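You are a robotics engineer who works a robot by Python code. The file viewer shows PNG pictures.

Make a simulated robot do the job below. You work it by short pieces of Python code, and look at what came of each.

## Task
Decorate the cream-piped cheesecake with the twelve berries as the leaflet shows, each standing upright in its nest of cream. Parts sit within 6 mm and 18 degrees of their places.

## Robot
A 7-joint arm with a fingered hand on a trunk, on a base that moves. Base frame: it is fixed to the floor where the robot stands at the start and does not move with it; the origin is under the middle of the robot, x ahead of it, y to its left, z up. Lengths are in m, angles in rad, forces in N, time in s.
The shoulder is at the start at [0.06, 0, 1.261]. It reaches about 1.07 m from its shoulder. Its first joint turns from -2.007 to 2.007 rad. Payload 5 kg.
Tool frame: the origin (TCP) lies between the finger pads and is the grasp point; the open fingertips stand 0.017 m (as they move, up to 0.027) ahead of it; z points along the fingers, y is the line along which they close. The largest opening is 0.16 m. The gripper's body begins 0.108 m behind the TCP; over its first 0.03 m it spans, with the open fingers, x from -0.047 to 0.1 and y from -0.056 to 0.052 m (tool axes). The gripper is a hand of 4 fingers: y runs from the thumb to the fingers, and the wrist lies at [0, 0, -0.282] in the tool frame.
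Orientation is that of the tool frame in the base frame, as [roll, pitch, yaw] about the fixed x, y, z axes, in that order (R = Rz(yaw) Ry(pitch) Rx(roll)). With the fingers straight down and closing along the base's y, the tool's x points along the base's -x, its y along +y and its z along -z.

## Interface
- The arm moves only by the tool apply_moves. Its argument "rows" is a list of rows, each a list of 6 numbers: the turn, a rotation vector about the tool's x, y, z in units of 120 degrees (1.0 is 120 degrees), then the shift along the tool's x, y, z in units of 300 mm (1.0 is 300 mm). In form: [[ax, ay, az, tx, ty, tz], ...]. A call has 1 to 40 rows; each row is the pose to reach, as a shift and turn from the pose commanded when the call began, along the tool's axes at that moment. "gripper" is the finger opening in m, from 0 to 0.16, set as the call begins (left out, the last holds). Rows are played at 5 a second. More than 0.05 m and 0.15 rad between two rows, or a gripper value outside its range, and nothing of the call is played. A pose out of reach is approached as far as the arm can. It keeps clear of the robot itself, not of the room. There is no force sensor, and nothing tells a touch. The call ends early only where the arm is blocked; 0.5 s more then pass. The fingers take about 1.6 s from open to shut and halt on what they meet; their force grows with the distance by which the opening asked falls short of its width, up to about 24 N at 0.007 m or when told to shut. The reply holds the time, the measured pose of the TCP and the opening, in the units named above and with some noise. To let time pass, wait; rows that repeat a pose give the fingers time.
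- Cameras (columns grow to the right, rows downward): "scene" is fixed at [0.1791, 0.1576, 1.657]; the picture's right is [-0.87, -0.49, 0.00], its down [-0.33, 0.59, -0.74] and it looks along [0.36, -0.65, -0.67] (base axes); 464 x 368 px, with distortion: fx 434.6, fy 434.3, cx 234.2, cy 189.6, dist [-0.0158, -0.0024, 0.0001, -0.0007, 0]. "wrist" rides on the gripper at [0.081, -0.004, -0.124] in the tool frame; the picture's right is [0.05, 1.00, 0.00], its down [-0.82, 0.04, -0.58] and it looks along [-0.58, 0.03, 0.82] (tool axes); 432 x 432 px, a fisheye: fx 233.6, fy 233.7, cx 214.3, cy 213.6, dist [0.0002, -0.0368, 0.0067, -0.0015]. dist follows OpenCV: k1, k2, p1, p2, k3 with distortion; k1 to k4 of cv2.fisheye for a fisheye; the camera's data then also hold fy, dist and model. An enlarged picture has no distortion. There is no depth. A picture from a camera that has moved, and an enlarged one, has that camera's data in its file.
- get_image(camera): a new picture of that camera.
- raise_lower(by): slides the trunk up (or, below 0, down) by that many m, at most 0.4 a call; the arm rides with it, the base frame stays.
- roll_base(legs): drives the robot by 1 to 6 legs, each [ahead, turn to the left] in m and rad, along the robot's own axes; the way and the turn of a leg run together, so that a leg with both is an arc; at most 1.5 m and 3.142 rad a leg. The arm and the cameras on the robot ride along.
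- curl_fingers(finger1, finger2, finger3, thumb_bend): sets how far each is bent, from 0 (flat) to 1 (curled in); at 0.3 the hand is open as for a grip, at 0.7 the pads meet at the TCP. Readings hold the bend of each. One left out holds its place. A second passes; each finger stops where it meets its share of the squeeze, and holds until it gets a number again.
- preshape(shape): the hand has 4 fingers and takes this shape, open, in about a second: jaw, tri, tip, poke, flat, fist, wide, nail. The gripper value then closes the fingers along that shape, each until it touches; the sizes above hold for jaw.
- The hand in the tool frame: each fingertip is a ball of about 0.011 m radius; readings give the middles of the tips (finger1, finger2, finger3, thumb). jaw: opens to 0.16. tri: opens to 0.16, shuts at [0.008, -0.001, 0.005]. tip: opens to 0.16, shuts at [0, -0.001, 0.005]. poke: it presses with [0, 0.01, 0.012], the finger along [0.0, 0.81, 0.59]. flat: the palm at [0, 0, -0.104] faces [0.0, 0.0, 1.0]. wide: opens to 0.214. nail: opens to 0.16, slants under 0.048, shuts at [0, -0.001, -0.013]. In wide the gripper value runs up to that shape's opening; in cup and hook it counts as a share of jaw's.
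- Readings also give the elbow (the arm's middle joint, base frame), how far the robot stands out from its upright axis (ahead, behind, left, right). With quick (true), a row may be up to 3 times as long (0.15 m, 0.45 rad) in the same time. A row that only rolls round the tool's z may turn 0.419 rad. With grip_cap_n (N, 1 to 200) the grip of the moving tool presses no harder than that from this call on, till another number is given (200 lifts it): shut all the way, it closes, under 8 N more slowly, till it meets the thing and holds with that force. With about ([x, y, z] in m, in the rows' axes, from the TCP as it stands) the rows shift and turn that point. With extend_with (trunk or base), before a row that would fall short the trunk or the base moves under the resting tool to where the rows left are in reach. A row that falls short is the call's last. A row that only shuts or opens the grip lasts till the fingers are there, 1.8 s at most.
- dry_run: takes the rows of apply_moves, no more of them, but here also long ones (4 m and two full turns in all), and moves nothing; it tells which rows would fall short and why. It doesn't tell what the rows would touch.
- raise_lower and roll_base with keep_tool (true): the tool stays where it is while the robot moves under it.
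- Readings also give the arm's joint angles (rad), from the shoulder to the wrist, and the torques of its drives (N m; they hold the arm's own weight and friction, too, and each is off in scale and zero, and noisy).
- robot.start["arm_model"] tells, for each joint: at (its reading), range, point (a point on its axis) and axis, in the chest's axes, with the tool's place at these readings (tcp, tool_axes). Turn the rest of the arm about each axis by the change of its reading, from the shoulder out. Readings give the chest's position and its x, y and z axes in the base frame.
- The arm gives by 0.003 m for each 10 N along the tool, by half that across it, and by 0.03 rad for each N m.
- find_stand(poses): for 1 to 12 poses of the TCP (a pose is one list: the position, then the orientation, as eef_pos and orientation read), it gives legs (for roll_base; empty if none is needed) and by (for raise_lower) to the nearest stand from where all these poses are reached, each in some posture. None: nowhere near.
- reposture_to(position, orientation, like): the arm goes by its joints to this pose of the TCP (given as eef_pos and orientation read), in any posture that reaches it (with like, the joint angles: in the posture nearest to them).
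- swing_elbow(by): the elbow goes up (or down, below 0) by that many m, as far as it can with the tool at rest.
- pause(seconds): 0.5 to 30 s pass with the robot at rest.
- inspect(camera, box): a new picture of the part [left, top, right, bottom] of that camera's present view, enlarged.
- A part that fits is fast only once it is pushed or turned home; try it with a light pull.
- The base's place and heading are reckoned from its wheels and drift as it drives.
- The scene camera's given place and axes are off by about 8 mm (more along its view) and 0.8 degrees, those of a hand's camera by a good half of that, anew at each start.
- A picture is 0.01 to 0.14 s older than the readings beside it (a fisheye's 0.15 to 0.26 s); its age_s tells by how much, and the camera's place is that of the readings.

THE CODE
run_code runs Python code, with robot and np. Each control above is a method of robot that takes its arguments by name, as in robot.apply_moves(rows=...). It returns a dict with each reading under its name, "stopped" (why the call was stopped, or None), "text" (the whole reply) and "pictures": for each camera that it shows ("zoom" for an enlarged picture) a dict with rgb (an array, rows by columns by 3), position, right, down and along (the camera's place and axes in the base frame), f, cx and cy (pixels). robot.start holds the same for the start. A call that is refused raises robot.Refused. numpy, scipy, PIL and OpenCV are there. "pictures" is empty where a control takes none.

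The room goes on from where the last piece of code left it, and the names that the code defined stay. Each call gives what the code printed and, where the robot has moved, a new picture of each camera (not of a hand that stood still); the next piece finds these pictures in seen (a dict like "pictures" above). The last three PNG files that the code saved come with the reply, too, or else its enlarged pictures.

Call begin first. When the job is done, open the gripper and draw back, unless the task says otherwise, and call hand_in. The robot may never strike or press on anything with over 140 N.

Request:
begin()

```text
The code runs in /workdir/runs/start0.
t: 0.0
eef_pos: [0.1762, -0.5963, 1.1786]
orientation: [3.14, -0.001, 3.141]
finger_gap: 0.1599
shape: jaw
bend: [0.3, 0.3, 0.3, 0.3]
fingertips: [[0.0304, 0.0905, 0.0068], [0.0, 0.09, 0.0071], [-0.0299, 0.0896, 0.0063], [-0.0005, -0.0921, 0.0041]]
joint angles: [0.822, 0.677, -0.857, 1.435, 0.082, 1.503, 2.55]
joint torques: [-0.45, -20.83, -4.98, -8.1, 0.01, -0.25, -0.12]
elbow: [0.2178, -0.213, 1.5494]
trunk travel left (down, up): [-0.87, 0.12]
robot x, y, heading: [0.0008, -0.0004, -0.002]
stands out: [0.302, 0.302, 0.345, 0.705]
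chest position: [0.0002, -0.0009, 1.2615]
chest axes: [[1.0, 0.0, 0.0], [0.0, 1.0, 0.0001], [0.0, -0.0001, 1.0]]
at 0 s; pictures: scene, wrist
```

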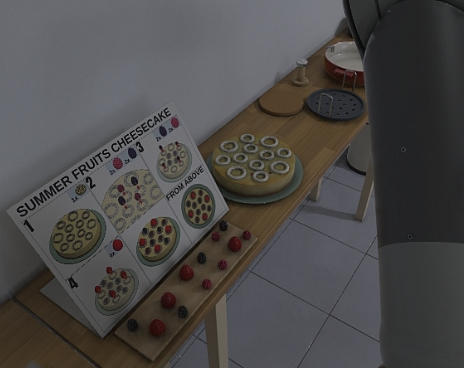

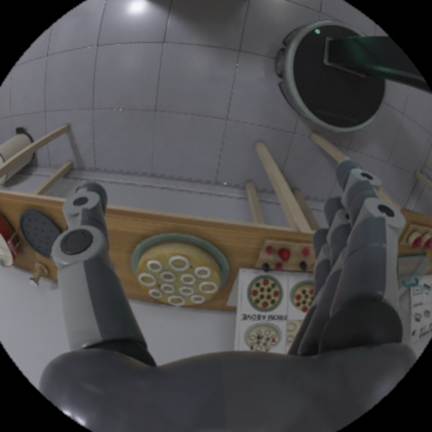

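```python
print({k:(v if k!='pictures' else None) for k,v in robot.start.items()})
for c,p in robot.start['pictures'].items():
    print(c,{k:v for k,v in p.items() if k!='rgb'})
r1=robot.inspect(camera='scene',box=[0,95,240,345])
r2=robot.inspect(camera='scene',box=[195,115,315,215])
r3=robot.inspect(camera='scene',box=[110,210,270,368])
print(r1['text'])
```

```text
{'stopped': None, 'text': 't: 0.0\neef_pos: [0.1762, -0.5963, 1.1786]\norientation: [3.14, -0.001, 3.141]\nfinger_gap: 0.1599\nshape: jaw\nbend: [0.3, 0.3, 0.3, 0.3]\nfingertips: [[0.0304, 0.0905, 0.0068], [0.0, 0.09, 0.0071], [-0.0299, 0.0896, 0.0063], [-0.0005, -0.0921, 0.0041]]\njoint angles: [0.822, 0.677, -0.857, 1.435, 0.082, 1.503, 2.55]\njoint torques: [-0.45, -20.83, -4.98, -8.1, 0.01, -0.25, -0.12]\nelbow: [0.2178, -0.213, 1.5494]\ntrunk travel left (down, up): [-0.87, 0.12]\nrobot x, y, heading: [0.0008, -0.0004, -0.002]\nstands out: [0.302, 0.302, 0.345, 0.705]\nchest position: [0.0002, -0.0009, 1.2615]\nchest axes: [[1.0, 0.0, 0.0], [0.0, 1.0, 0.0001], [0.0, -0.0001, 1.0]]', 't': 0.0, 'eef_pos': [0.1762, -0.5963, 1.1786], 'orientation': [3.14, -0.001, 3.141], 'finger_gap': 0.1599, 'shape': 'jaw', 'bend': [0.3, 0.3, 0.3, 0.3], 'fingertips': [[0.0304, 0.0905, 0.0068], [0.0, 0.09, 0.0071], [-0.0299, 0.0896, 0.0063], [-0.0005, -0.0921, 0.0041]], 'joint angles': [0.822, 0.677, -0.857, 1.435, 0.082, 1.503, 2.55], 'joint torques': [-0.45, -20.83, -4.98, -8.1, 0.01, -0.25, -0.12], 'elbow': [0.2178, -0.213, 1.5494], 'trunk travel left (down, up)': [-0.87, 0.12], 'robot x, y, heading': [0.0008, -0.0004, -0.002], 'stands out': [0.302, 0.302, 0.345, 0.705], 'chest position': [0.0002, -0.0009, 1.2615], 'chest axes': [[1.0, 0.0, 0.0], [0.0, 1.0, 0.0001], [0.0, -0.0001, 1.0]], 'pictures': None, 'arm_model':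 {'at': [0.8224, 0.67736, -0.85678, 1.43484, 0.08273, 1.5029, 2.54993], 'range': [[-1.95477, 1.95477], [-0.31416, 2.70526], [-2.56563, 2.56563], [0.03491, 2.56563], [-2.86234, 2.86234], [-2.86234, 2.86234], [-3.00197, 3.00197]], 'point': [[0.06, 0.0002, -0.0999], [0.06, 0.0002, 0.0001], [0.1095, -0.0531, 0.0905], [0.2168, -0.2126, 0.2854], [0.2161, -0.3443, 0.2802], [0.1768, -0.5962, 0.1998], [0.1768, -0.5962, 0.1298]], 'axis': [[0.0, -0.0001, -1.0], [0.7328, 0.6805, -0.0001], [0.4264, -0.4591, 0.7793], [0.8806, 0.0139, -0.4736], [-0.1469, -0.9423, -0.3009], [0.7187, -0.4832, -0.5], [0.0001, -0.0002, -1.0]], 'slides': [False, False, False, False, False, False, False], 'tcp': [0.1769, -0.5963, -0.0819], 'tool_axes': [[-1.0, 0.0002, -0.0001], [0.0002, 1.0, -0.0002], [0.0001, -0.0002, -1.0]]}}
scene {'position': array([0.1791, 0.1576, 1.657 ]), 'right': array([-0.8736, -0.4866,  0.    ]), 'down': array([-0.3261,  0.5856, -0.7421]), 'along': array([ 0.3611, -0.6484, -0.6703]), 'f': 434.6, 'cx': 234.2, 'cy': 189.6, 'fy': 434.3, 'dist': array([-0.0158, -0.0024,  0.0001, -0.0007,  0.    ]), 'model': 'radial', 'age_s': 0.091}
wrist {'position': array([ 0.0946, -0.6019,  1.3034]), 'right': array([-5.070e-02,  9.987e-01,  6.000e-04]), 'down': array([0.8162, 0.0412, 0.5764]), 'along': array([ 0.5756,  0.0298, -0.8172]), 'f': 233.6, 'cx': 214.3, 'cy': 213.6, 'fy': 233.7, 'dist': array([ 0.0002, -0.0368,  0.0067, -0.0015]), 'model': 'fisheye', 'age_s': 0.244}
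1.49 times; it has an f, cx and cy of its own
at 0 s; pictures: 002_zoom.png, 003_zoom.png, 004_zoom.png
```

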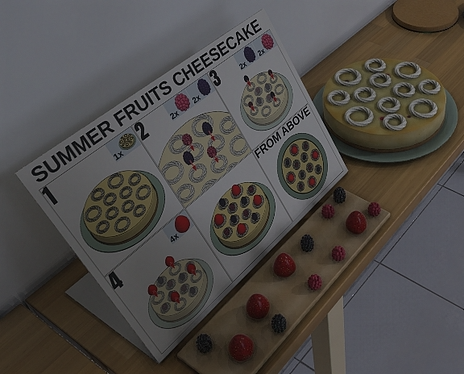

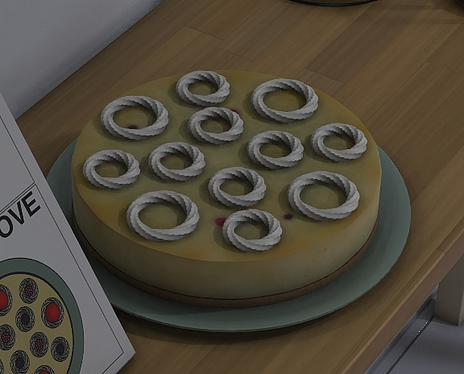

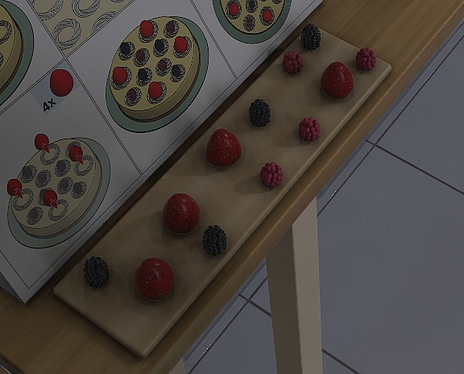

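```python
from PIL import Image
import cv2
def save(p,name,gain=1.8,sc=2):
    im=p['rgb'] if isinstance(p,dict) else p
    im=np.clip(im.astype(float)*gain,0,255).astype(np.uint8)
    im=cv2.resize(im,None,fx=sc,fy=sc,interpolation=cv2.INTER_CUBIC)
    Image.fromarray(im).save(name)
def zoom(cam,box):
    return robot.inspect(camera=cam,box=box)['pictures']['zoom']
z1=zoom('scene',[160,165,235,240]);save(z1,'a.png')
z2=zoom('scene',[88,145,173,240]);save(z2,'b.png')
z3=zoom('scene',[130,108,210,190]);save(z3,'c.png')
```

```text
at 0 s; pictures: a.png, b.png, c.png
```

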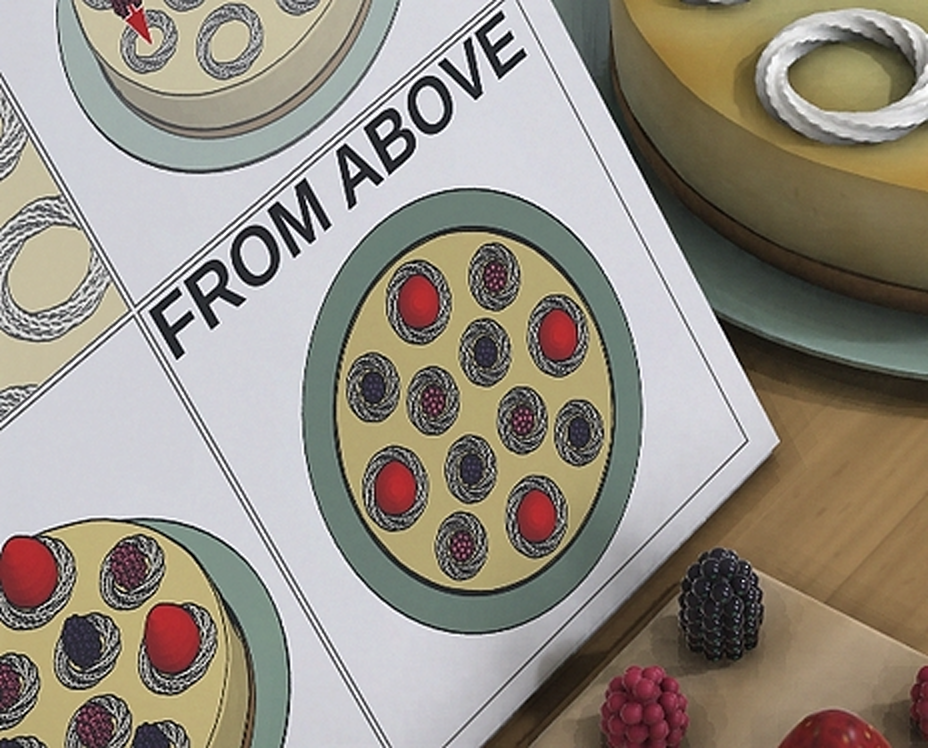

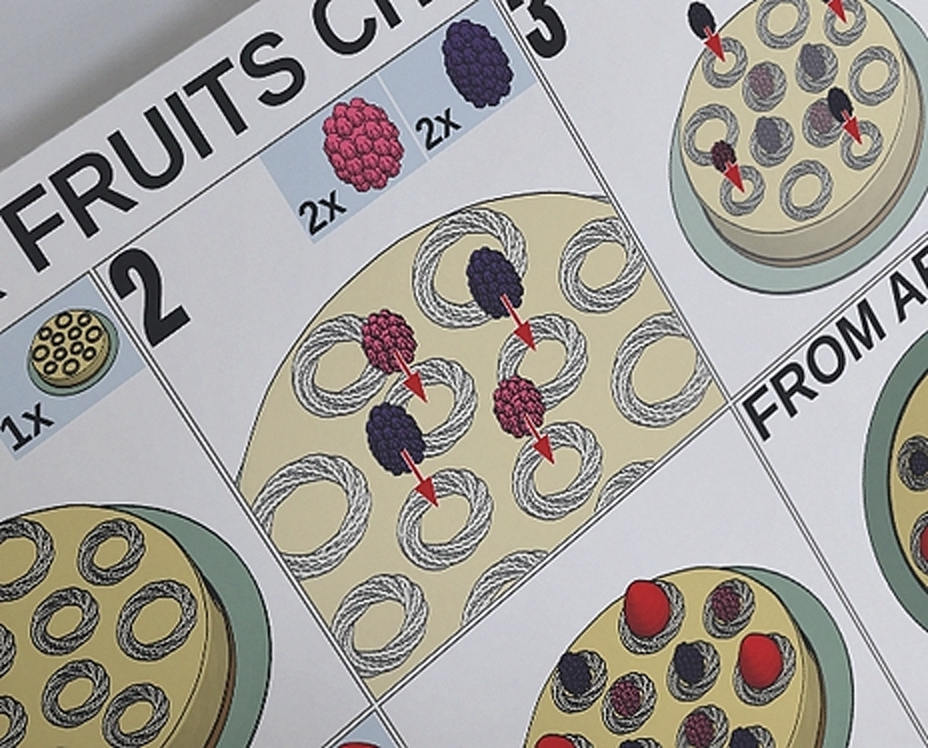

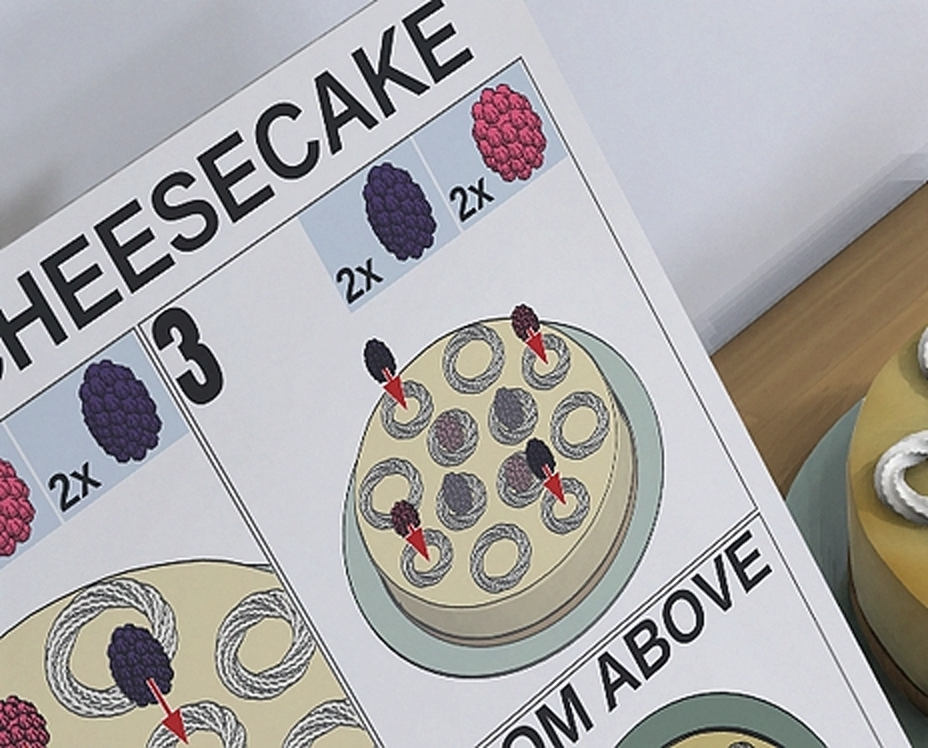

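```python
z4=zoom('scene',[70,230,160,335]);save(z4,'a.png')
z5=zoom('scene',[20,175,115,275]);save(z5,'b.png')
z6=zoom('scene',[120,200,200,280]);save(z6,'c.png')
for z in (z1,z4): print({k:v for k,v in z.items() if k!='rgb'},z['rgb'].shape)
```

```text
{'position': array([0.1791, 0.1576, 1.657 ]), 'right': array([-0.8736, -0.4866,  0.    ]), 'down': array([-0.3261,  0.5856, -0.7421]), 'along': array([ 0.3611, -0.6484, -0.6703]), 'f': 2164.1, 'cx': 414.7, 'cy': 122.4, 'age_s': 0.091} (374, 464, 3)
{'position': array([0.1791, 0.1576, 1.657 ]), 'right': array([-0.8736, -0.4866,  0.    ]), 'down': array([-0.3261,  0.5856, -0.7421]), 'along': array([ 0.3611, -0.6484, -0.6703]), 'f': 1537.6, 'cx': 654.5, 'cy': -143.0, 'age_s': 0.091} (374, 464, 3)
at 0 s; pictures: a.png, b.png, c.png
```

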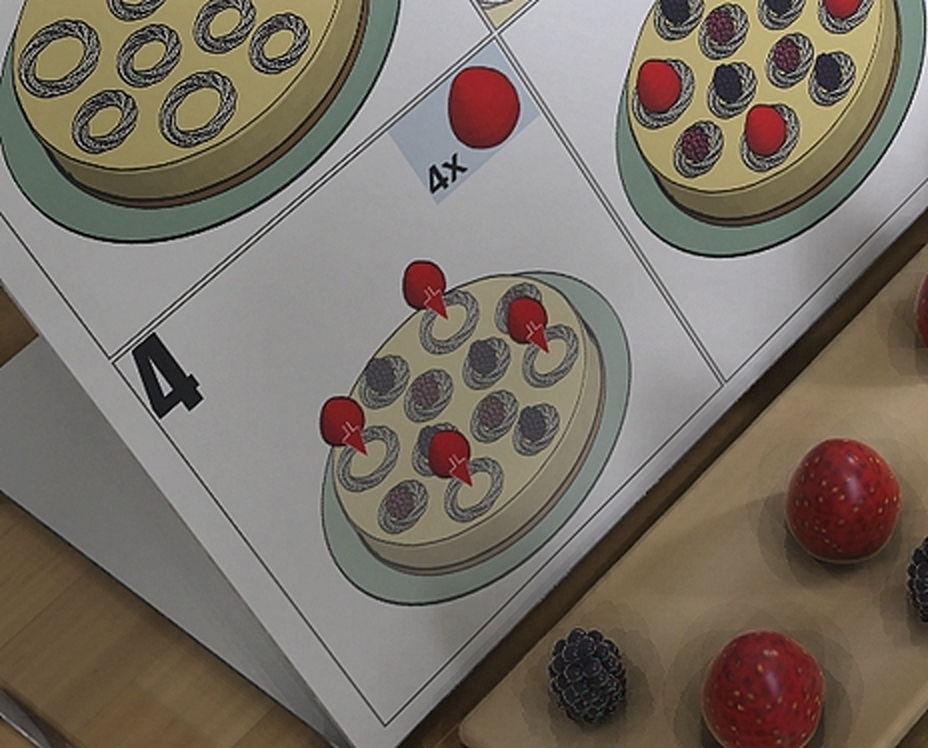

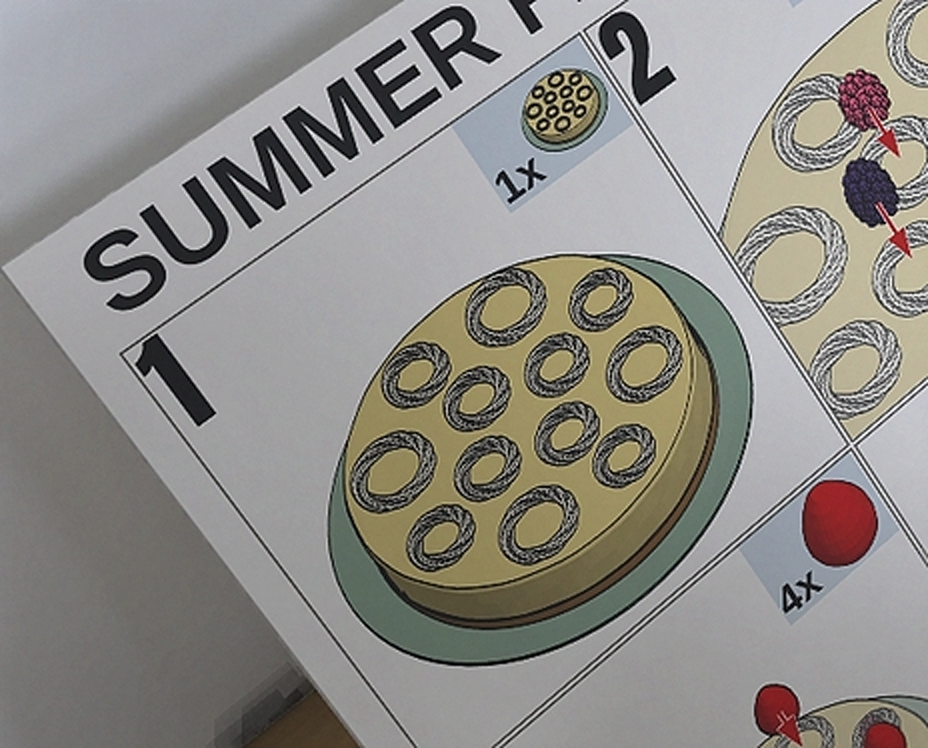

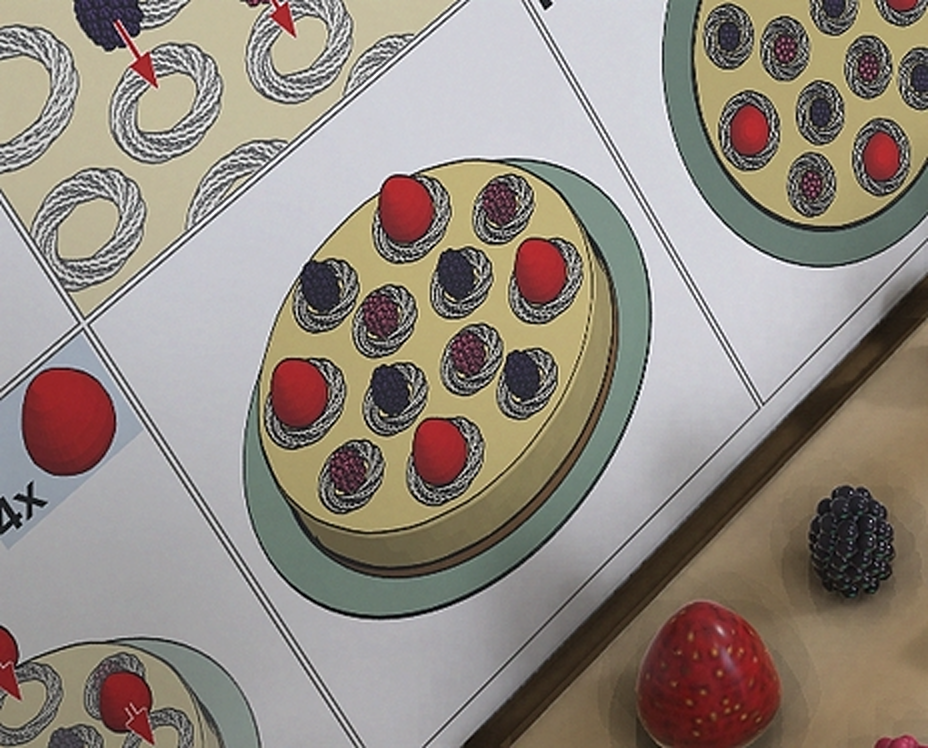

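```python
w1=zoom('wrist',[125,220,235,320]);save(w1,'a.png',1.3)
w2=zoom('wrist',[230,225,330,355]);save(w2,'b.png',1.3)
s2=zoom('scene',[200,120,310,210]);save(s2,'c.png',1.6)
for z in (w1,w2,s2): print({k:v for k,v in z.items() if k!='rgb'},z['rgb'].shape)
```

```text
{'position': array([ 0.0946, -0.6019,  1.3034]), 'right': array([-5.070e-02,  9.987e-01,  6.000e-04]), 'down': array([0.8162, 0.0412, 0.5764]), 'along': array([ 0.5756,  0.0298, -0.8172]), 'f': 811.0, 'cx': 354.1, 'cy': -6.5, 'age_s': 0.244} (432, 432, 3)
{'position': array([ 0.0946, -0.6019,  1.3034]), 'right': array([-5.070e-02,  9.987e-01,  6.000e-04]), 'down': array([0.8162, 0.0412, 0.5764]), 'along': array([ 0.5756,  0.0298, -0.8172]), 'f': 587.6, 'cx': 7.3, 'cy': -29.1, 'age_s': 0.244} (432, 432, 3)
{'position': array([0.1791, 0.1576, 1.657 ]), 'right': array([-0.8736, -0.4866,  0.    ]), 'down': array([-0.3261,  0.5856, -0.7421]), 'along': array([ 0.3611, -0.6484, -0.6703]), 'f': 1801.1, 'cx': 145.5, 'cy': 288.9, 'age_s': 0.091} (374, 464, 3)
at 0 s; pictures: a.png, b.png, c.png
```

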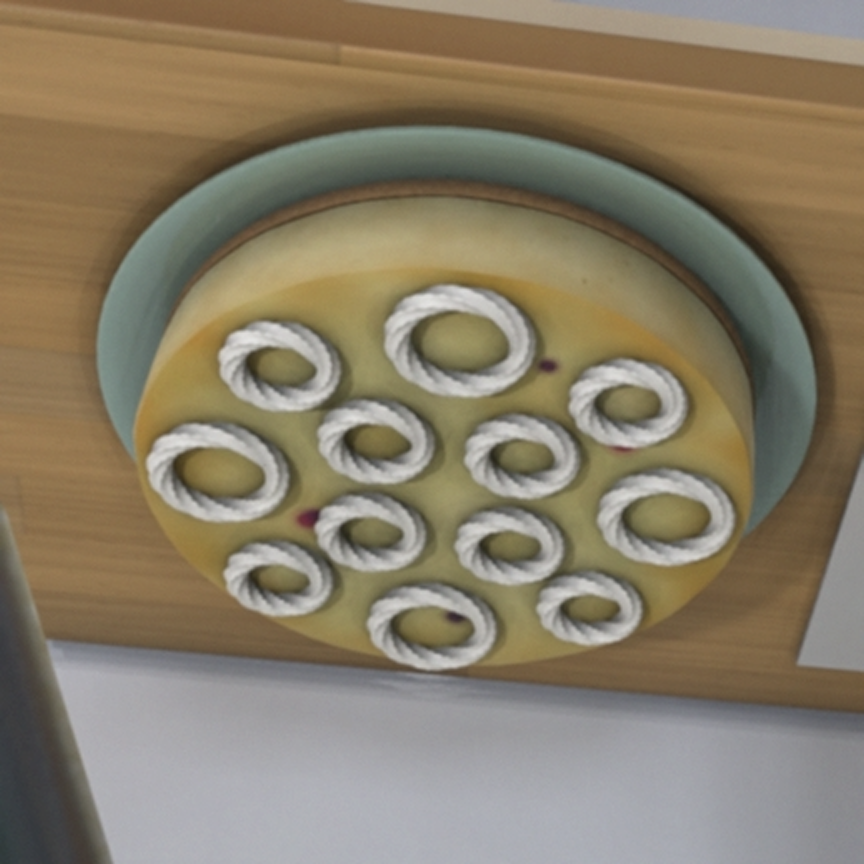

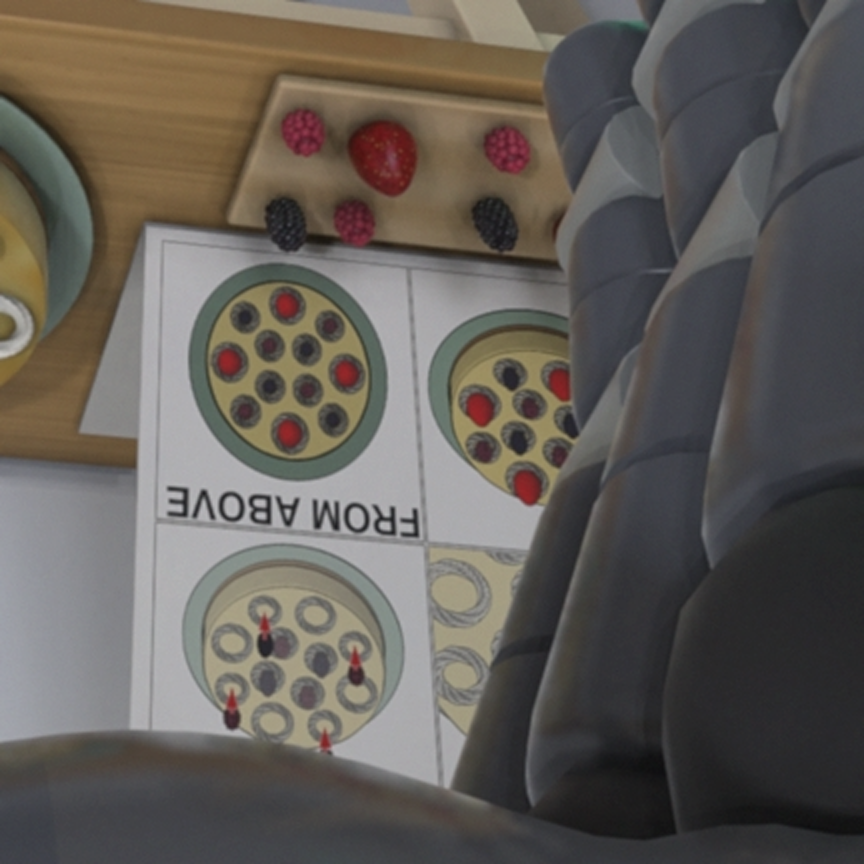

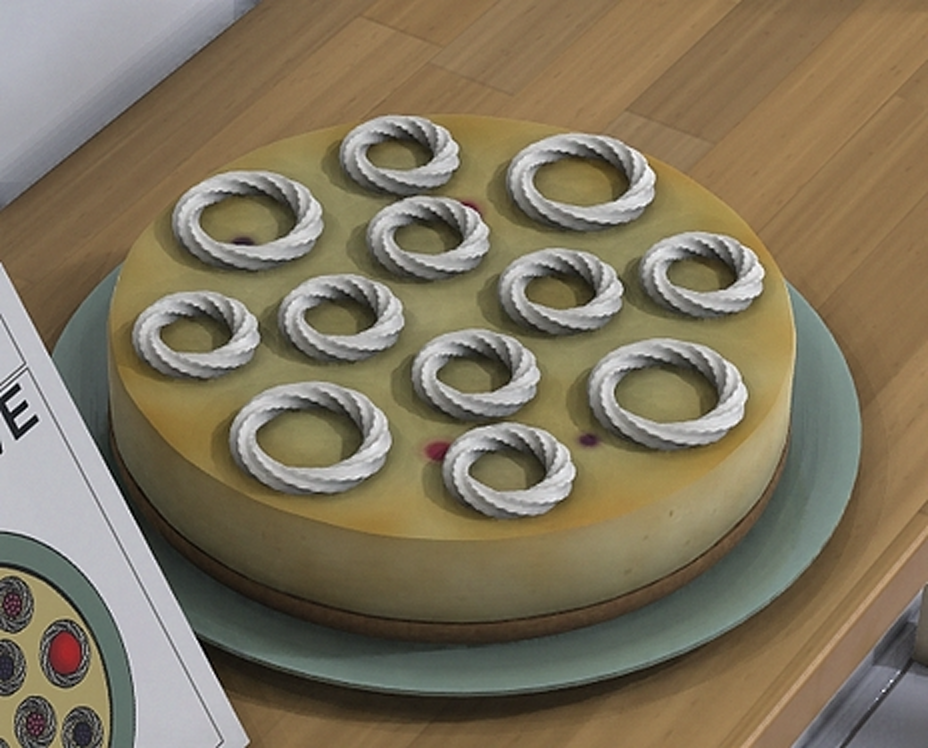

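```python
from scipy.spatial.transform import Rotation as Rot
np.set_printoptions(precision=4,suppress=True,linewidth=160)
def ray(p,u,v):
    m=p.get('model')
    K=np.array([[p['f'],0,p['cx']],[0,p.get('fy',p['f']),p['cy']],[0,0,1.]])
    if m=='fisheye':
        x,y=cv2.fisheye.undistortPoints(np.array([[[u,v]]],float),K,np.array(p['dist'],float))[0,0]
    elif m=='radial':
        x,y=cv2.undistortPoints(np.array([[[u,v]]],float),K,np.array(p['dist'],float))[0,0]
    else:
        x=(u-p['cx'])/p['f'];y=(v-p['cy'])/p['f']
    d=x*np.array(p['right'])+y*np.array(p['down'])+np.array(p['along'])
    return np.array(p['position']),d/np.linalg.norm(d)
def proj(p,P):
    P=np.atleast_2d(P)-p['position']
    c=np.stack([P@p['right'],P@p['down'],P@p['along']],1)
    m=p.get('model')
    K=np.array([[p['f'],0,p['cx']],[0,p.get('fy',p['f']),p['cy']],[0,0,1.]])
    if m=='fisheye':
        return cv2.fisheye.projectPoints(c[None],np.zeros(3),np.zeros(3),K,np.array(p['dist'],float))[0][0]
    if m=='radial':
        return cv2.projectPoints(c,np.zeros(3),np.zeros(3),K,np.array(p['dist'],float))[0][:,0]
    return np.stack([p['cx']+p['f']*c[:,0]/c[:,2],p['cy']+p['f']*c[:,1]/c[:,2]],1)
def tri(rays):
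    A=np.zeros((3,3));b=np.zeros(3)
    for o,d in rays:
        M=np.eye(3)-np.outer(d,d);A+=M;b+=M@o
    P=np.linalg.solve(A,b)
    return P,[np.linalg.norm(np.cross(P-o,d)) for o,d in rays]
def onz(p,u,v,z):
    o,d=ray(p,u,v);return o+d*(z-o[2])/d[2]
h=lambda a:((a[0]-.5)/2,(a[1]-.5)/2)
N={'S_front':((460,341),(668,393)),'S_left':((666,516),(310,437)),'S_back':((432,626),(248,220)),'S_right':((218,472),(581,181)),
'o_fr':((280,366),(702,274)),'o_fl':((628,403),(509,469)),'o_bl':((589,608),(196,335)),'o_br':((278,579),(399,154)),
'i_fr':((376,441),(561,291)),'i_fl':((522,456),(476,373)),'i_bl':((510,545),(341,317)),'i_br':((370,532),(428,237))}
N0={}
for k,(a,b) in N.items():
    P,e=tri([ray(w1,*h(a)),ray(s2,*h(b))]);N0[k]=P;print(k,P,np.round(e,4))
zb=r3['pictures']['zoom']
for a,b in [((303,132),(366,59)),((384,157),(337,80)),((507,149),(309,129)),((286,224),(311,37)),((354,222),(293,63)),((494,224),(260,113))]:
    print(tri([ray(w2,*h(a)),ray(zb,*b)]))
```

```text
S_front [ 0.5    -0.6641  0.9404] [0.0043 0.0043]
S_left [ 0.5895 -0.5935  0.9381] [0.0038 0.0038]
S_back [ 0.6619 -0.6813  0.9382] [0.0042 0.0042]
S_right [ 0.573  -0.7522  0.9395] [0.0051 0.0051]
o_fr [ 0.5157 -0.7244  0.9405] [0.0049 0.0049]
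o_fl [ 0.528  -0.6085  0.9394] [0.0039 0.0039]
o_bl [ 0.6466 -0.6207  0.9379] [0.0036 0.0036]
o_br [ 0.6347 -0.7375  0.9388] [0.0047 0.0047]
i_fr [ 0.5526 -0.6952  0.9396] [0.0045 0.0045]
i_fl [ 0.5579 -0.6449  0.9394] [0.0042 0.0042]
i_bl [ 0.6095 -0.6502  0.9384] [0.0042 0.0042]
i_br [ 0.6044 -0.701   0.9388] [0.0045 0.0045]
(array([ 0.4812, -0.4467,  0.9031]), [np.float64(0.0018540071351526295), np.float64(0.0018540071351528036)])
(array([ 0.4916, -0.4065,  0.9069]), [np.float64(0.0016156187448966126), np.float64(0.0016156187448965926)])
(array([ 0.4879, -0.3464,  0.9017]), [np.float64(0.001205722946668409), np.float64(0.0012057229466684225)])
(array([ 0.5422, -0.4439,  0.9055]), [np.float64(0.0017906055391826534), np.float64(0.0017906055391823886)])
(array([ 0.5424, -0.4085,  0.902 ]), [np.float64(0.0012980630189960748), np.float64(0.0012980630189961698)])
(array([ 0.537 , -0.3391,  0.9041]), [np.float64(0.0006089417751905631), np.float64(0.0006089417751905275)])
at 0 s; pictures: none, as the robot has not moved
```

```python
def show(r):
    print({k:r[k] for k in ['t','eef_pos','orientation','finger_gap','bend','fingertips','stopped']})
Z=[[0]*6]
for sh in ['tip','nail']:
    r=robot.preshape(shape=sh);print(sh);show(r)
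    for g in [0.06,0.045,0.033,0.02]:
        r=robot.apply_moves(rows=Z*3,gripper=g);show(r)
    save(r['pictures']['wrist'],sh+'.png',1.3)
poses=[[x,y,z,np.pi,0,np.pi] for x,y,z in [(0.665,-0.68,0.95),(0.57,-0.755,0.95),(0.635,-0.74,0.95),(0.635,-0.74,1.05),(0.48,-0.1,0.91),(0.54,-0.1,0.91),(0.54,-0.44,1.05)]]
print(robot.find_stand(poses=poses)['text'])
```

```text
tip
{'t': 0.9, 'eef_pos': [0.1762, -0.5963, 1.1786], 'orientation': [3.14, -0.001, 3.141], 'finger_gap': 0.1599, 'bend': [0.02, 0.3, 0.02, 0.25], 'fingertips': [[0.0299, 0.1234, -0.0136], [0.0, 0.09, 0.0071], [-0.0301, 0.1243, -0.0139], [0.0004, -0.0933, 0.0047]], 'stopped': None}
{'t': 4.0, 'eef_pos': [0.1762, -0.5963, 1.1786], 'orientation': [3.14, -0.001, 3.141], 'finger_gap': 0.0603, 'bend': [0.01, 0.55, 0.01, 0.55], 'fingertips': [[0.0305, 0.1246, -0.0149], [0.0007, 0.0396, 0.0055], [-0.0301, 0.1255, -0.0151], [-0.0002, -0.0433, 0.0038]], 'stopped': None}
{'t': 5.2, 'eef_pos': [0.1762, -0.5963, 1.1786], 'orientation': [3.14, -0.001, 3.141], 'finger_gap': 0.0452, 'bend': [0.01, 0.59, 0.01, 0.59], 'fingertips': [[0.0305, 0.1246, -0.0149], [-0.0003, 0.0305, 0.0063], [-0.0301, 0.1255, -0.0151], [0.0001, -0.0351, 0.004]], 'stopped': None}
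{'t': 6.5, 'eef_pos': [0.1762, -0.5963, 1.1786], 'orientation': [3.14, -0.001, 3.141], 'finger_gap': 0.0319, 'bend': [0.02, 0.62, 0.02, 0.62], 'fingertips': [[0.03, 0.1245, -0.0152], [-0.0005, 0.0271, 0.0048], [-0.0303, 0.1243, -0.0144], [0.0005, -0.0294, 0.0045]], 'stopped': None}
{'t': 7.8, 'eef_pos': [0.1762, -0.5963, 1.1786], 'orientation': [3.14, -0.001, 3.141], 'finger_gap': 0.0214, 'bend': [0.02, 0.65, 0.02, 0.65], 'fingertips': [[0.03, 0.1245, -0.0152], [-0.0003, 0.0209, 0.007], [-0.0303, 0.1243, -0.0144], [-0.0005, -0.0222, 0.0042]], 'stopped': None}
Traceback (most recent call last):
  File "code6", line 8, in <module>
    save(r['pictures']['wrist'],sh+'.png',1.3)
         ~~~~~~~~~~~~~^^^^^^^^^
KeyError: 'wrist'
at 8 s; pictures: scene, wrist
```

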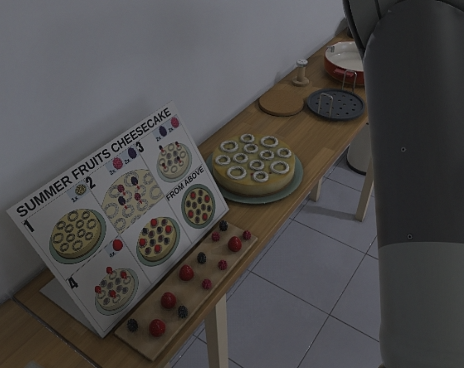

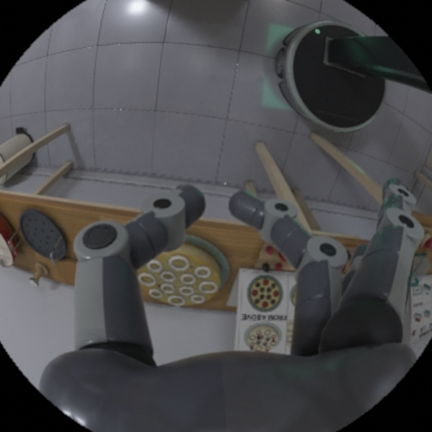

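```python
def img(cam): return robot.get_image(camera=cam)['pictures'][cam]
zt=zoom('wrist',[130,130,310,310]);save(zt,'tip.png',1.5)
r=robot.preshape(shape='nail');show(r)
for g in [0.06,0.045,0.033,0.02]:
    r=robot.apply_moves(rows=Z*3,gripper=g);show(r)
zn=zoom('wrist',[130,130,310,310]);save(zn,'nail.png',1.5)
poses=[[x,y,z,np.pi,0,np.pi] for x,y,z in [(0.665,-0.68,0.95),(0.57,-0.755,0.95),(0.635,-0.74,0.95),(0.635,-0.74,1.05),(0.48,-0.1,0.91),(0.54,-0.1,0.91),(0.54,-0.44,1.05)]]
print(robot.find_stand(poses=poses)['text'])
sc=robot.start['pictures']['scene']
for uv in [(172,355),(260,250),(300,196),(355,128)]: print('edge',onz(sc,*uv,0.88))
for uv in [(0,300),(200,145),(330,45)]: print('back',onz(sc,*uv,0.88))
for uv in [(103,338),(229,208)]: print('leaflet',onz(sc,*uv,0.88))
for uv in [(133,326),(157,328),(168,300),(183,312),(186,272),(207,284)]: print('berry',onz(sc,*uv,0.903))
```

```text
{'t': 8.7, 'eef_pos': [0.1762, -0.5963, 1.1785], 'orientation': [3.14, -0.001, 3.141], 'finger_gap': 0.1596, 'bend': [0.02, 0.31, 0.02, 0.32], 'fingertips': [[0.03, 0.1245, -0.0152], [0.0, 0.089, 0.0071], [-0.0303, 0.1243, -0.0144], [0.0001, -0.0869, 0.0063]], 'stopped': None}
{'t': 11.4, 'eef_pos': [0.1762, -0.5963, 1.1786], 'orientation': [3.14, -0.001, 3.141], 'finger_gap': 0.0596, 'bend': [0.01, 0.57, 0.01, 0.43], 'fingertips': [[0.0305, 0.1252, -0.015], [0.0001, 0.0397, -0.0022], [-0.0296, 0.1246, -0.0145], [-0.0002, -0.042, -0.005]], 'stopped': None}
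{'t': 12.8, 'eef_pos': [0.1762, -0.5963, 1.1785], 'orientation': [3.14, -0.001, 3.141], 'finger_gap': 0.0459, 'bend': [0.02, 0.64, 0.02, 0.5], 'fingertips': [[0.0298, 0.1237, -0.0147], [-0.0001, 0.032, -0.0106], [-0.0303, 0.1239, -0.0142], [-0.0001, -0.0351, -0.0135]], 'stopped': None}
{'t': 14.2, 'eef_pos': [0.1762, -0.5963, 1.1786], 'orientation': [3.14, -0.001, 3.141], 'finger_gap': 0.0319, 'bend': [0.02, 0.67, 0.02, 0.52], 'fingertips': [[0.0298, 0.1237, -0.0147], [-0.0003, 0.0271, -0.0122], [-0.0298, 0.1239, -0.015], [-0.0003, -0.0295, -0.0139]], 'stopped': None}
{'t': 15.9, 'eef_pos': [0.1762, -0.5963, 1.1786], 'orientation': [3.14, -0.001, 3.141], 'finger_gap': 0.0198, 'bend': [0.01, 0.71, 0.03, 0.55], 'fingertips': [[0.0302, 0.1251, -0.0143], [0.0005, 0.0199, -0.0123], [-0.0306, 0.1214, -0.0112], [-0.0004, -0.0224, -0.0141]], 'stopped': None}
legs: [[0.0, -1.107], [0.3354, 0.0], [0.0, 1.107]]
by: 0.0
edge [ 0.4739 -0.1317  0.88  ]
edge [ 0.4441 -0.4409  0.88  ]
edge [ 0.4345 -0.6562  0.88  ]
edge [ 0.4048 -1.0353  0.88  ]
back [ 0.8575 -0.055   0.88  ]
back [ 0.7851 -0.719   0.88  ]
back [ 0.6881 -1.5926  0.88  ]
leaflet [ 0.6108 -0.0949  0.88  ]
leaflet [ 0.5752 -0.5264  0.88  ]
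berry [ 0.5647 -0.1349  0.903 ]
berry [ 0.5218 -0.154   0.903 ]
berry [ 0.54   -0.2156  0.903 ]
berry [ 0.498  -0.2073  0.903 ]
berry [ 0.5473 -0.2916  0.903 ]
berry [ 0.4917 -0.2871  0.903 ]
at 16 s; pictures: scene, wrist, tip.png, nail.png
```

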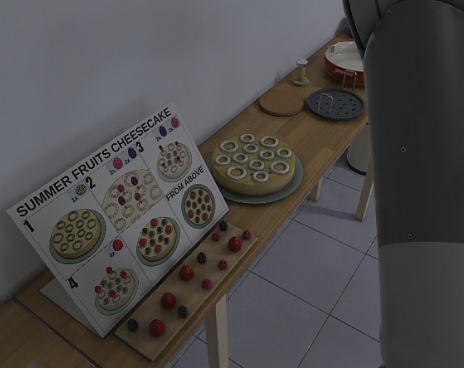

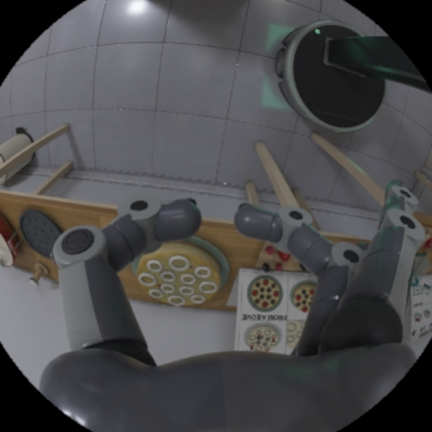

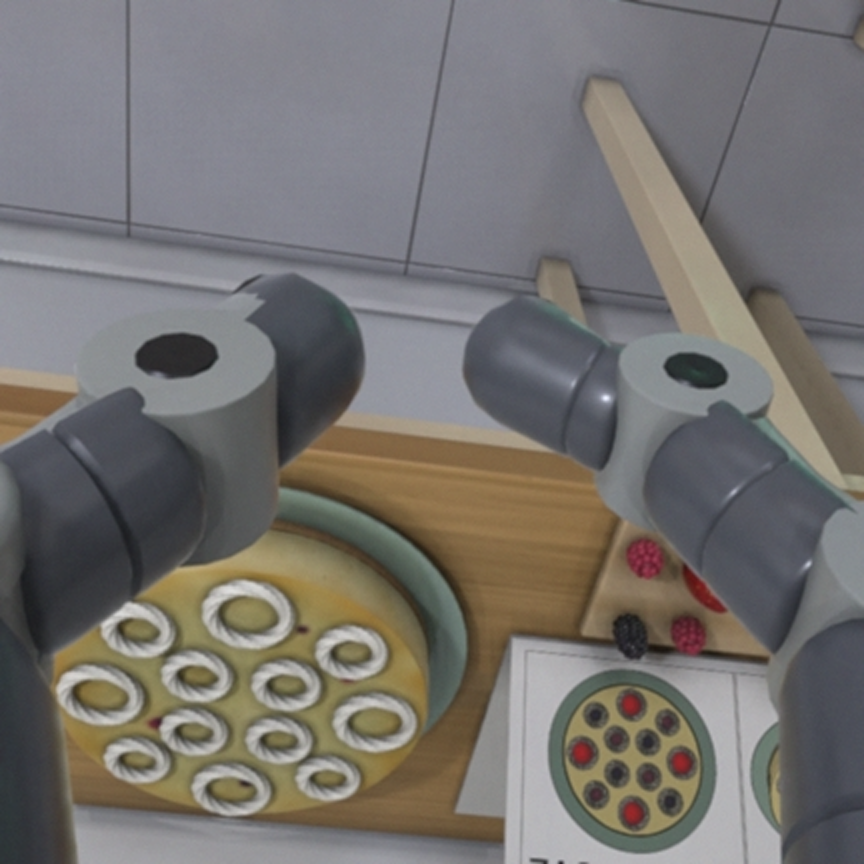

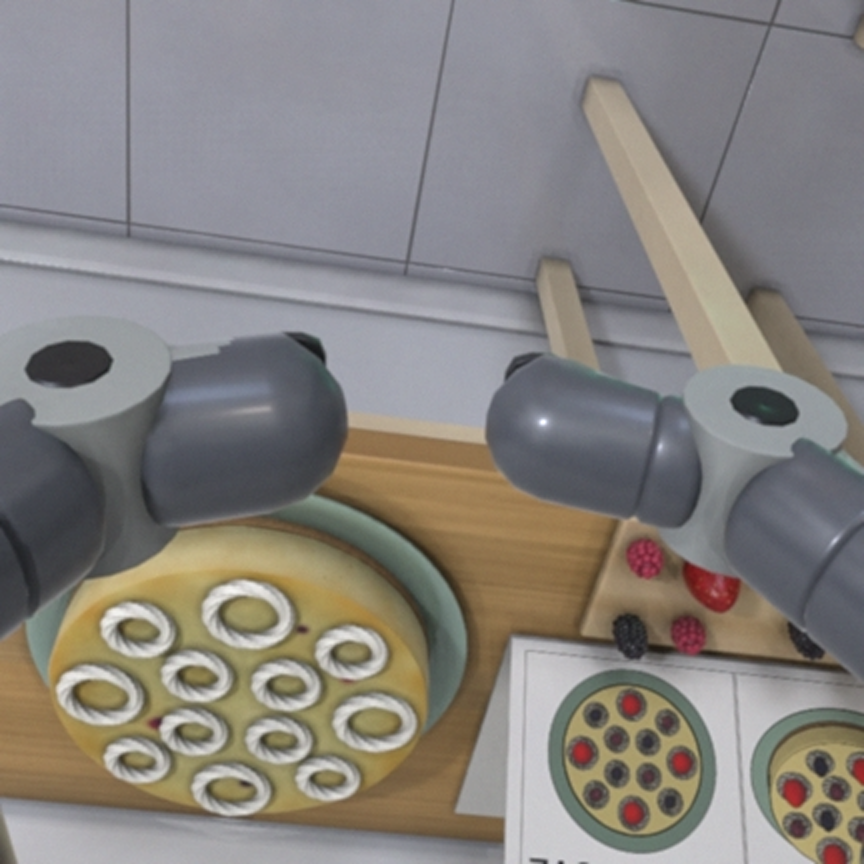

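```python
import time
S={}
def upd(r):
    S['r']=r;S['p']=np.array(r['eef_pos']);S['R']=Rot.from_euler('xyz',r['orientation']).as_matrix();return r
def Rdown(yaw_deg,tilt=0):
    # yaw 0: tool y along base +y, camera on the robot's side; tilt about tool y
    return (Rot.from_euler('z',yaw_deg,degrees=True)*Rot.from_euler('xyz',[np.pi,0,np.pi])*Rot.from_euler('y',tilt,degrees=True)).as_matrix()
def mkrows(p,R,step=0.03,rstep=0.12,ease=True):
    dp=S['R'].T@(np.array(p)-S['p']);rv=Rot.from_matrix(S['R'].T@R).as_rotvec()
    n=int(max(1,np.ceil(np.linalg.norm(dp)/step),np.ceil(np.linalg.norm(rv)/rstep)))
    if ease and n>1:
        n=int(np.ceil(n*1.5));t=np.arange(1,n+1)/n;s=3*t**2-2*t**3
    else: s=np.arange(1,n+1)/n
    return [list(map(float,np.r_[rv*k/np.radians(120),dp*k/0.3])) for k in s]
def go(p,R=None,step=0.03,rstep=0.12,hold=0,**kw):
    if R is None:R=S['R']
    rows=mkrows(p,R,step,rstep)
    if len(rows)+hold>40:
        pm=(S['p']+np.array(p))/2;Rm=S['R']@Rot.from_rotvec(Rot.from_matrix(S['R'].T@R).as_rotvec()/2).as_matrix()
        r=go(pm,Rm,step,rstep,0,**kw)
        if r['stopped']: return r
        kw.pop('gripper',None)
        return go(p,R,step,rstep,hold,**kw)
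    r=upd(robot.apply_moves(rows=rows+[rows[-1]]*hold,**kw))
    e=np.linalg.norm(S['p']-p)
    if r['stopped'] or e>0.004: print('!!',r['stopped'],e,r['text'][:400])
    return r
upd(robot.preshape(shape='tip'))
upd(robot.apply_moves(rows=Z*2,gripper=0.045))
r=go([0.35,-0.4,1.22],Rdown(0));r=go([0.36,-0.2,1.22],Rdown(0));print(r['text'])
```

```text
t: 25.7
eef_pos: [0.3603, -0.201, 1.2201]
orientation: [-3.141, -0.001, 3.141]
finger_gap: 0.0448
shape: tip
bend: [0.02, 0.59, 0.01, 0.59]
fingertips: [[0.0304, 0.1243, -0.015], [0.0001, 0.032, 0.0061], [-0.0304, 0.1248, -0.015], [-0.0003, -0.0353, 0.0049]]
joint angles: [-0.81, 0.911, -1.976, 2.173, 0.262, 1.782, 2.69]
joint torques: [-0.59, -9.42, -7.96, -6.62, 0.05, -0.24, 0.01]
elbow: [0.2896, 0.1911, 1.5096]
joints allow a turn about the tool's z of: [1.396, -6.283]
trunk travel left (down, up): [-0.87, 0.12]
robot x, y, heading: [0.0008, -0.0004, -0.002]
stands out: [0.424, 0.302, 0.345, 0.345]
chest position: [0.0001, -0.0007, 1.2616]
chest axes: [[1.0, 0.0, 0.0001], [0.0, 1.0, 0.0], [-0.0001, 0.0, 1.0]]
at 26 s; pictures: scene, wrist
```

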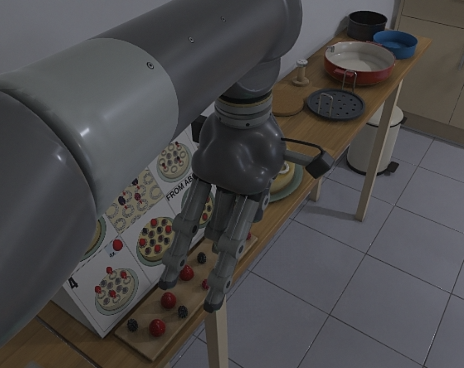

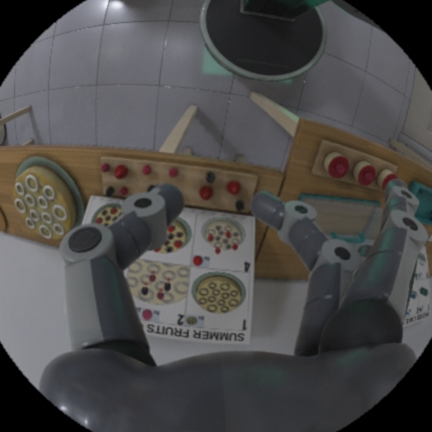

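```python
r=upd(robot.roll_base(legs=[[0,-1.45],[0.37,0],[0,1.45+0.35]]));print(r['text'])
```

```text
t: 35.8
eef_pos: [0.4725, -0.424, 1.2206]
orientation: [-3.139, -0.003, -2.791]
finger_gap: 0.0448
shape: tip
bend: [0.02, 0.59, 0.01, 0.59]
fingertips: [[0.0304, 0.1243, -0.015], [0.0001, 0.032, 0.0061], [-0.0304, 0.1248, -0.015], [-0.0003, -0.0353, 0.0049]]
joint angles: [-0.806, 0.913, -1.974, 2.173, 0.264, 1.784, 2.688]
joint torques: [-0.4, -9.86, -8.05, -5.79, 0.13, -0.26, 0.04]
elbow: [0.2762, -0.0834, 1.5096]
trunk travel left (down, up): [-0.87, 0.12]
robot x, y, heading: [0.0681, -0.3548, 0.353]
stands out: [0.425, 0.302, 0.345, 0.345]
chest position: [0.0655, -0.3586, 1.2606]
chest axes: [[0.9392, 0.3433, -0.0001], [-0.3433, 0.9392, -0.0001], [0.0001, 0.0001, 1.0]]
at 36 s; pictures: scene, wrist
```

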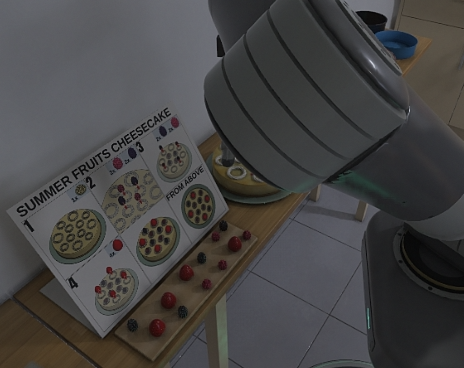

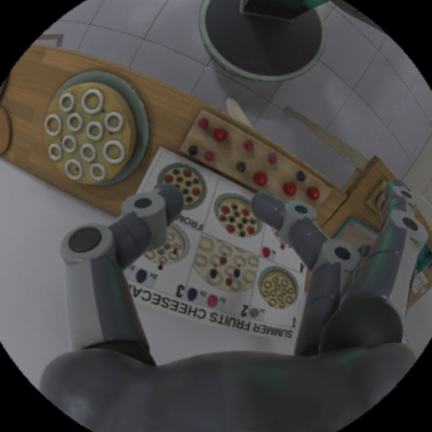

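```python
R0=Rot.from_euler('xyz',[3.14,-0.001,3.141]).as_matrix();p0=np.array([0.1762,-0.5963,1.1786])
def totool(p,uv,x,p0=p0,R0=R0):
    o,d=ray(p,*uv);o=R0.T@(o-p0);d=R0.T@d
    return o+d*(x-o[0])/d[0]
print({k:v for k,v in zt.items() if k!='rgb'})
for uv in [(695,370),(176,354)]: print('distal cap',totool(zt,h(uv),0.012),totool(zt,h(uv),0.014))
for uv in [(520,355),(300,335)]: print('tip',totool(zt,h(uv),0.0))
wf=robot.start['pictures']['wrist']
for uv in [(327,249),(98,236)]: print('mid cap',totool(wf,uv,0.013),totool(wf,uv,0.016))
print(proj(zt,p0+np.array([[0,0.021,0.006],[0,-0.022,0.004]])@R0.T)*2)
r=go([0.50,-0.40,1.10],Rdown(0));print(r['text'])
```

```text
{'position': array([ 0.0946, -0.6019,  1.3034]), 'right': array([-0.0507,  0.9987,  0.0006]), 'down': array([0.8162, 0.0412, 0.5764]), 'along': array([ 0.5757,  0.0298, -0.8171]), 'f': 497.3, 'cx': 200.3, 'cy': 198.6, 'age_s': 0.242}
distal cap [ 0.012   0.0363 -0.0169] [ 0.014   0.0351 -0.02  ]
distal cap [ 0.012  -0.0306 -0.0185] [ 0.014  -0.0299 -0.0215]
tip [0.     0.0169 0.0037]
tip [ 0.     -0.0171  0.0067]
mid cap [ 0.013   0.0512 -0.0524] [ 0.016   0.0488 -0.0555]
mid cap [ 0.013  -0.0565 -0.0495] [ 0.016  -0.0543 -0.0528]
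[[544.4225 347.8614]
 [265.6762 342.4859]]
t: 37.7
eef_pos: [0.5012, -0.401, 1.0985]
orientation: [-3.139, 0.0, -3.139]
finger_gap: 0.0448
shape: tip
bend: [0.02, 0.59, 0.01, 0.59]
fingertips: [[0.0304, 0.1243, -0.015], [0.0001, 0.032, 0.0061], [-0.0304, 0.1248, -0.015], [-0.0003, -0.0353, 0.0049]]
joint angles: [-0.674, 1.372, -1.813, 2.267, 0.606, 1.988, 2.777]
joint torques: [-0.65, -14.08, -10.98, -0.76, 0.09, -0.4, -0.13]
elbow: [0.3473, -0.036, 1.3484]
joints allow a turn about the tool's z of: [0.873, -6.283]
trunk travel left (down, up): [-0.87, 0.12]
robot x, y, heading: [0.068, -0.3548, 0.351]
stands out: [0.48, 0.302, 0.345, 0.345]
chest position: [0.0657, -0.3584, 1.2606]
chest axes: [[0.9396, 0.3423, -0.0003], [-0.3423, 0.9396, -0.0001], [0.0002, 0.0002, 1.0]]
at 38 s; pictures: scene, wrist
```

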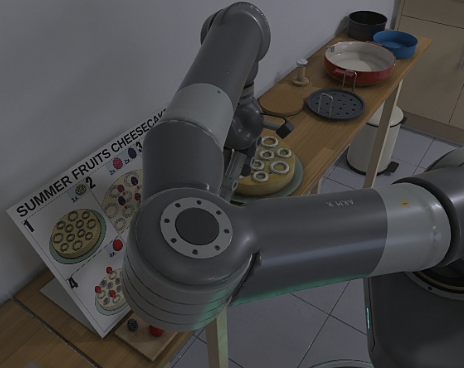

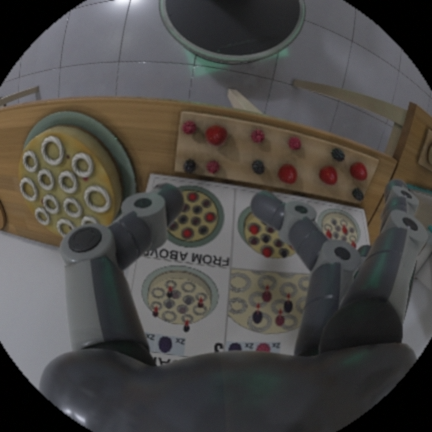

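```python
r=upd(robot.swing_elbow(by=0.3));print(r['text'])
```

```text
t: 39.0
eef_pos: [0.4994, -0.399, 1.0989]
orientation: [-3.141, 0.0, -3.137]
finger_gap: 0.0448
shape: tip
bend: [0.02, 0.59, 0.01, 0.59]
fingertips: [[0.0304, 0.1243, -0.015], [0.0001, 0.032, 0.0061], [-0.0304, 0.1248, -0.015], [-0.0003, -0.0353, 0.0049]]
joint angles: [-0.721, 1.152, -1.726, 2.271, 0.634, 1.7, 2.99]
joint torques: [-1.11, -11.82, -10.04, -2.47, 0.09, -0.16, -0.09]
elbow: [0.3247, -0.0482, 1.4263]
out of reach, approached as far as the arm can: row 1
trunk travel left (down, up): [-0.87, 0.12]
robot x, y, heading: [0.0681, -0.3548, 0.351]
stands out: [0.479, 0.302, 0.345, 0.345]
chest position: [0.066, -0.3566, 1.2625]
chest axes: [[0.9396, 0.3423, -0.0002], [-0.3423, 0.9396, -0.0002], [0.0002, 0.0003, 1.0]]
at 39 s; pictures: scene, wrist
```

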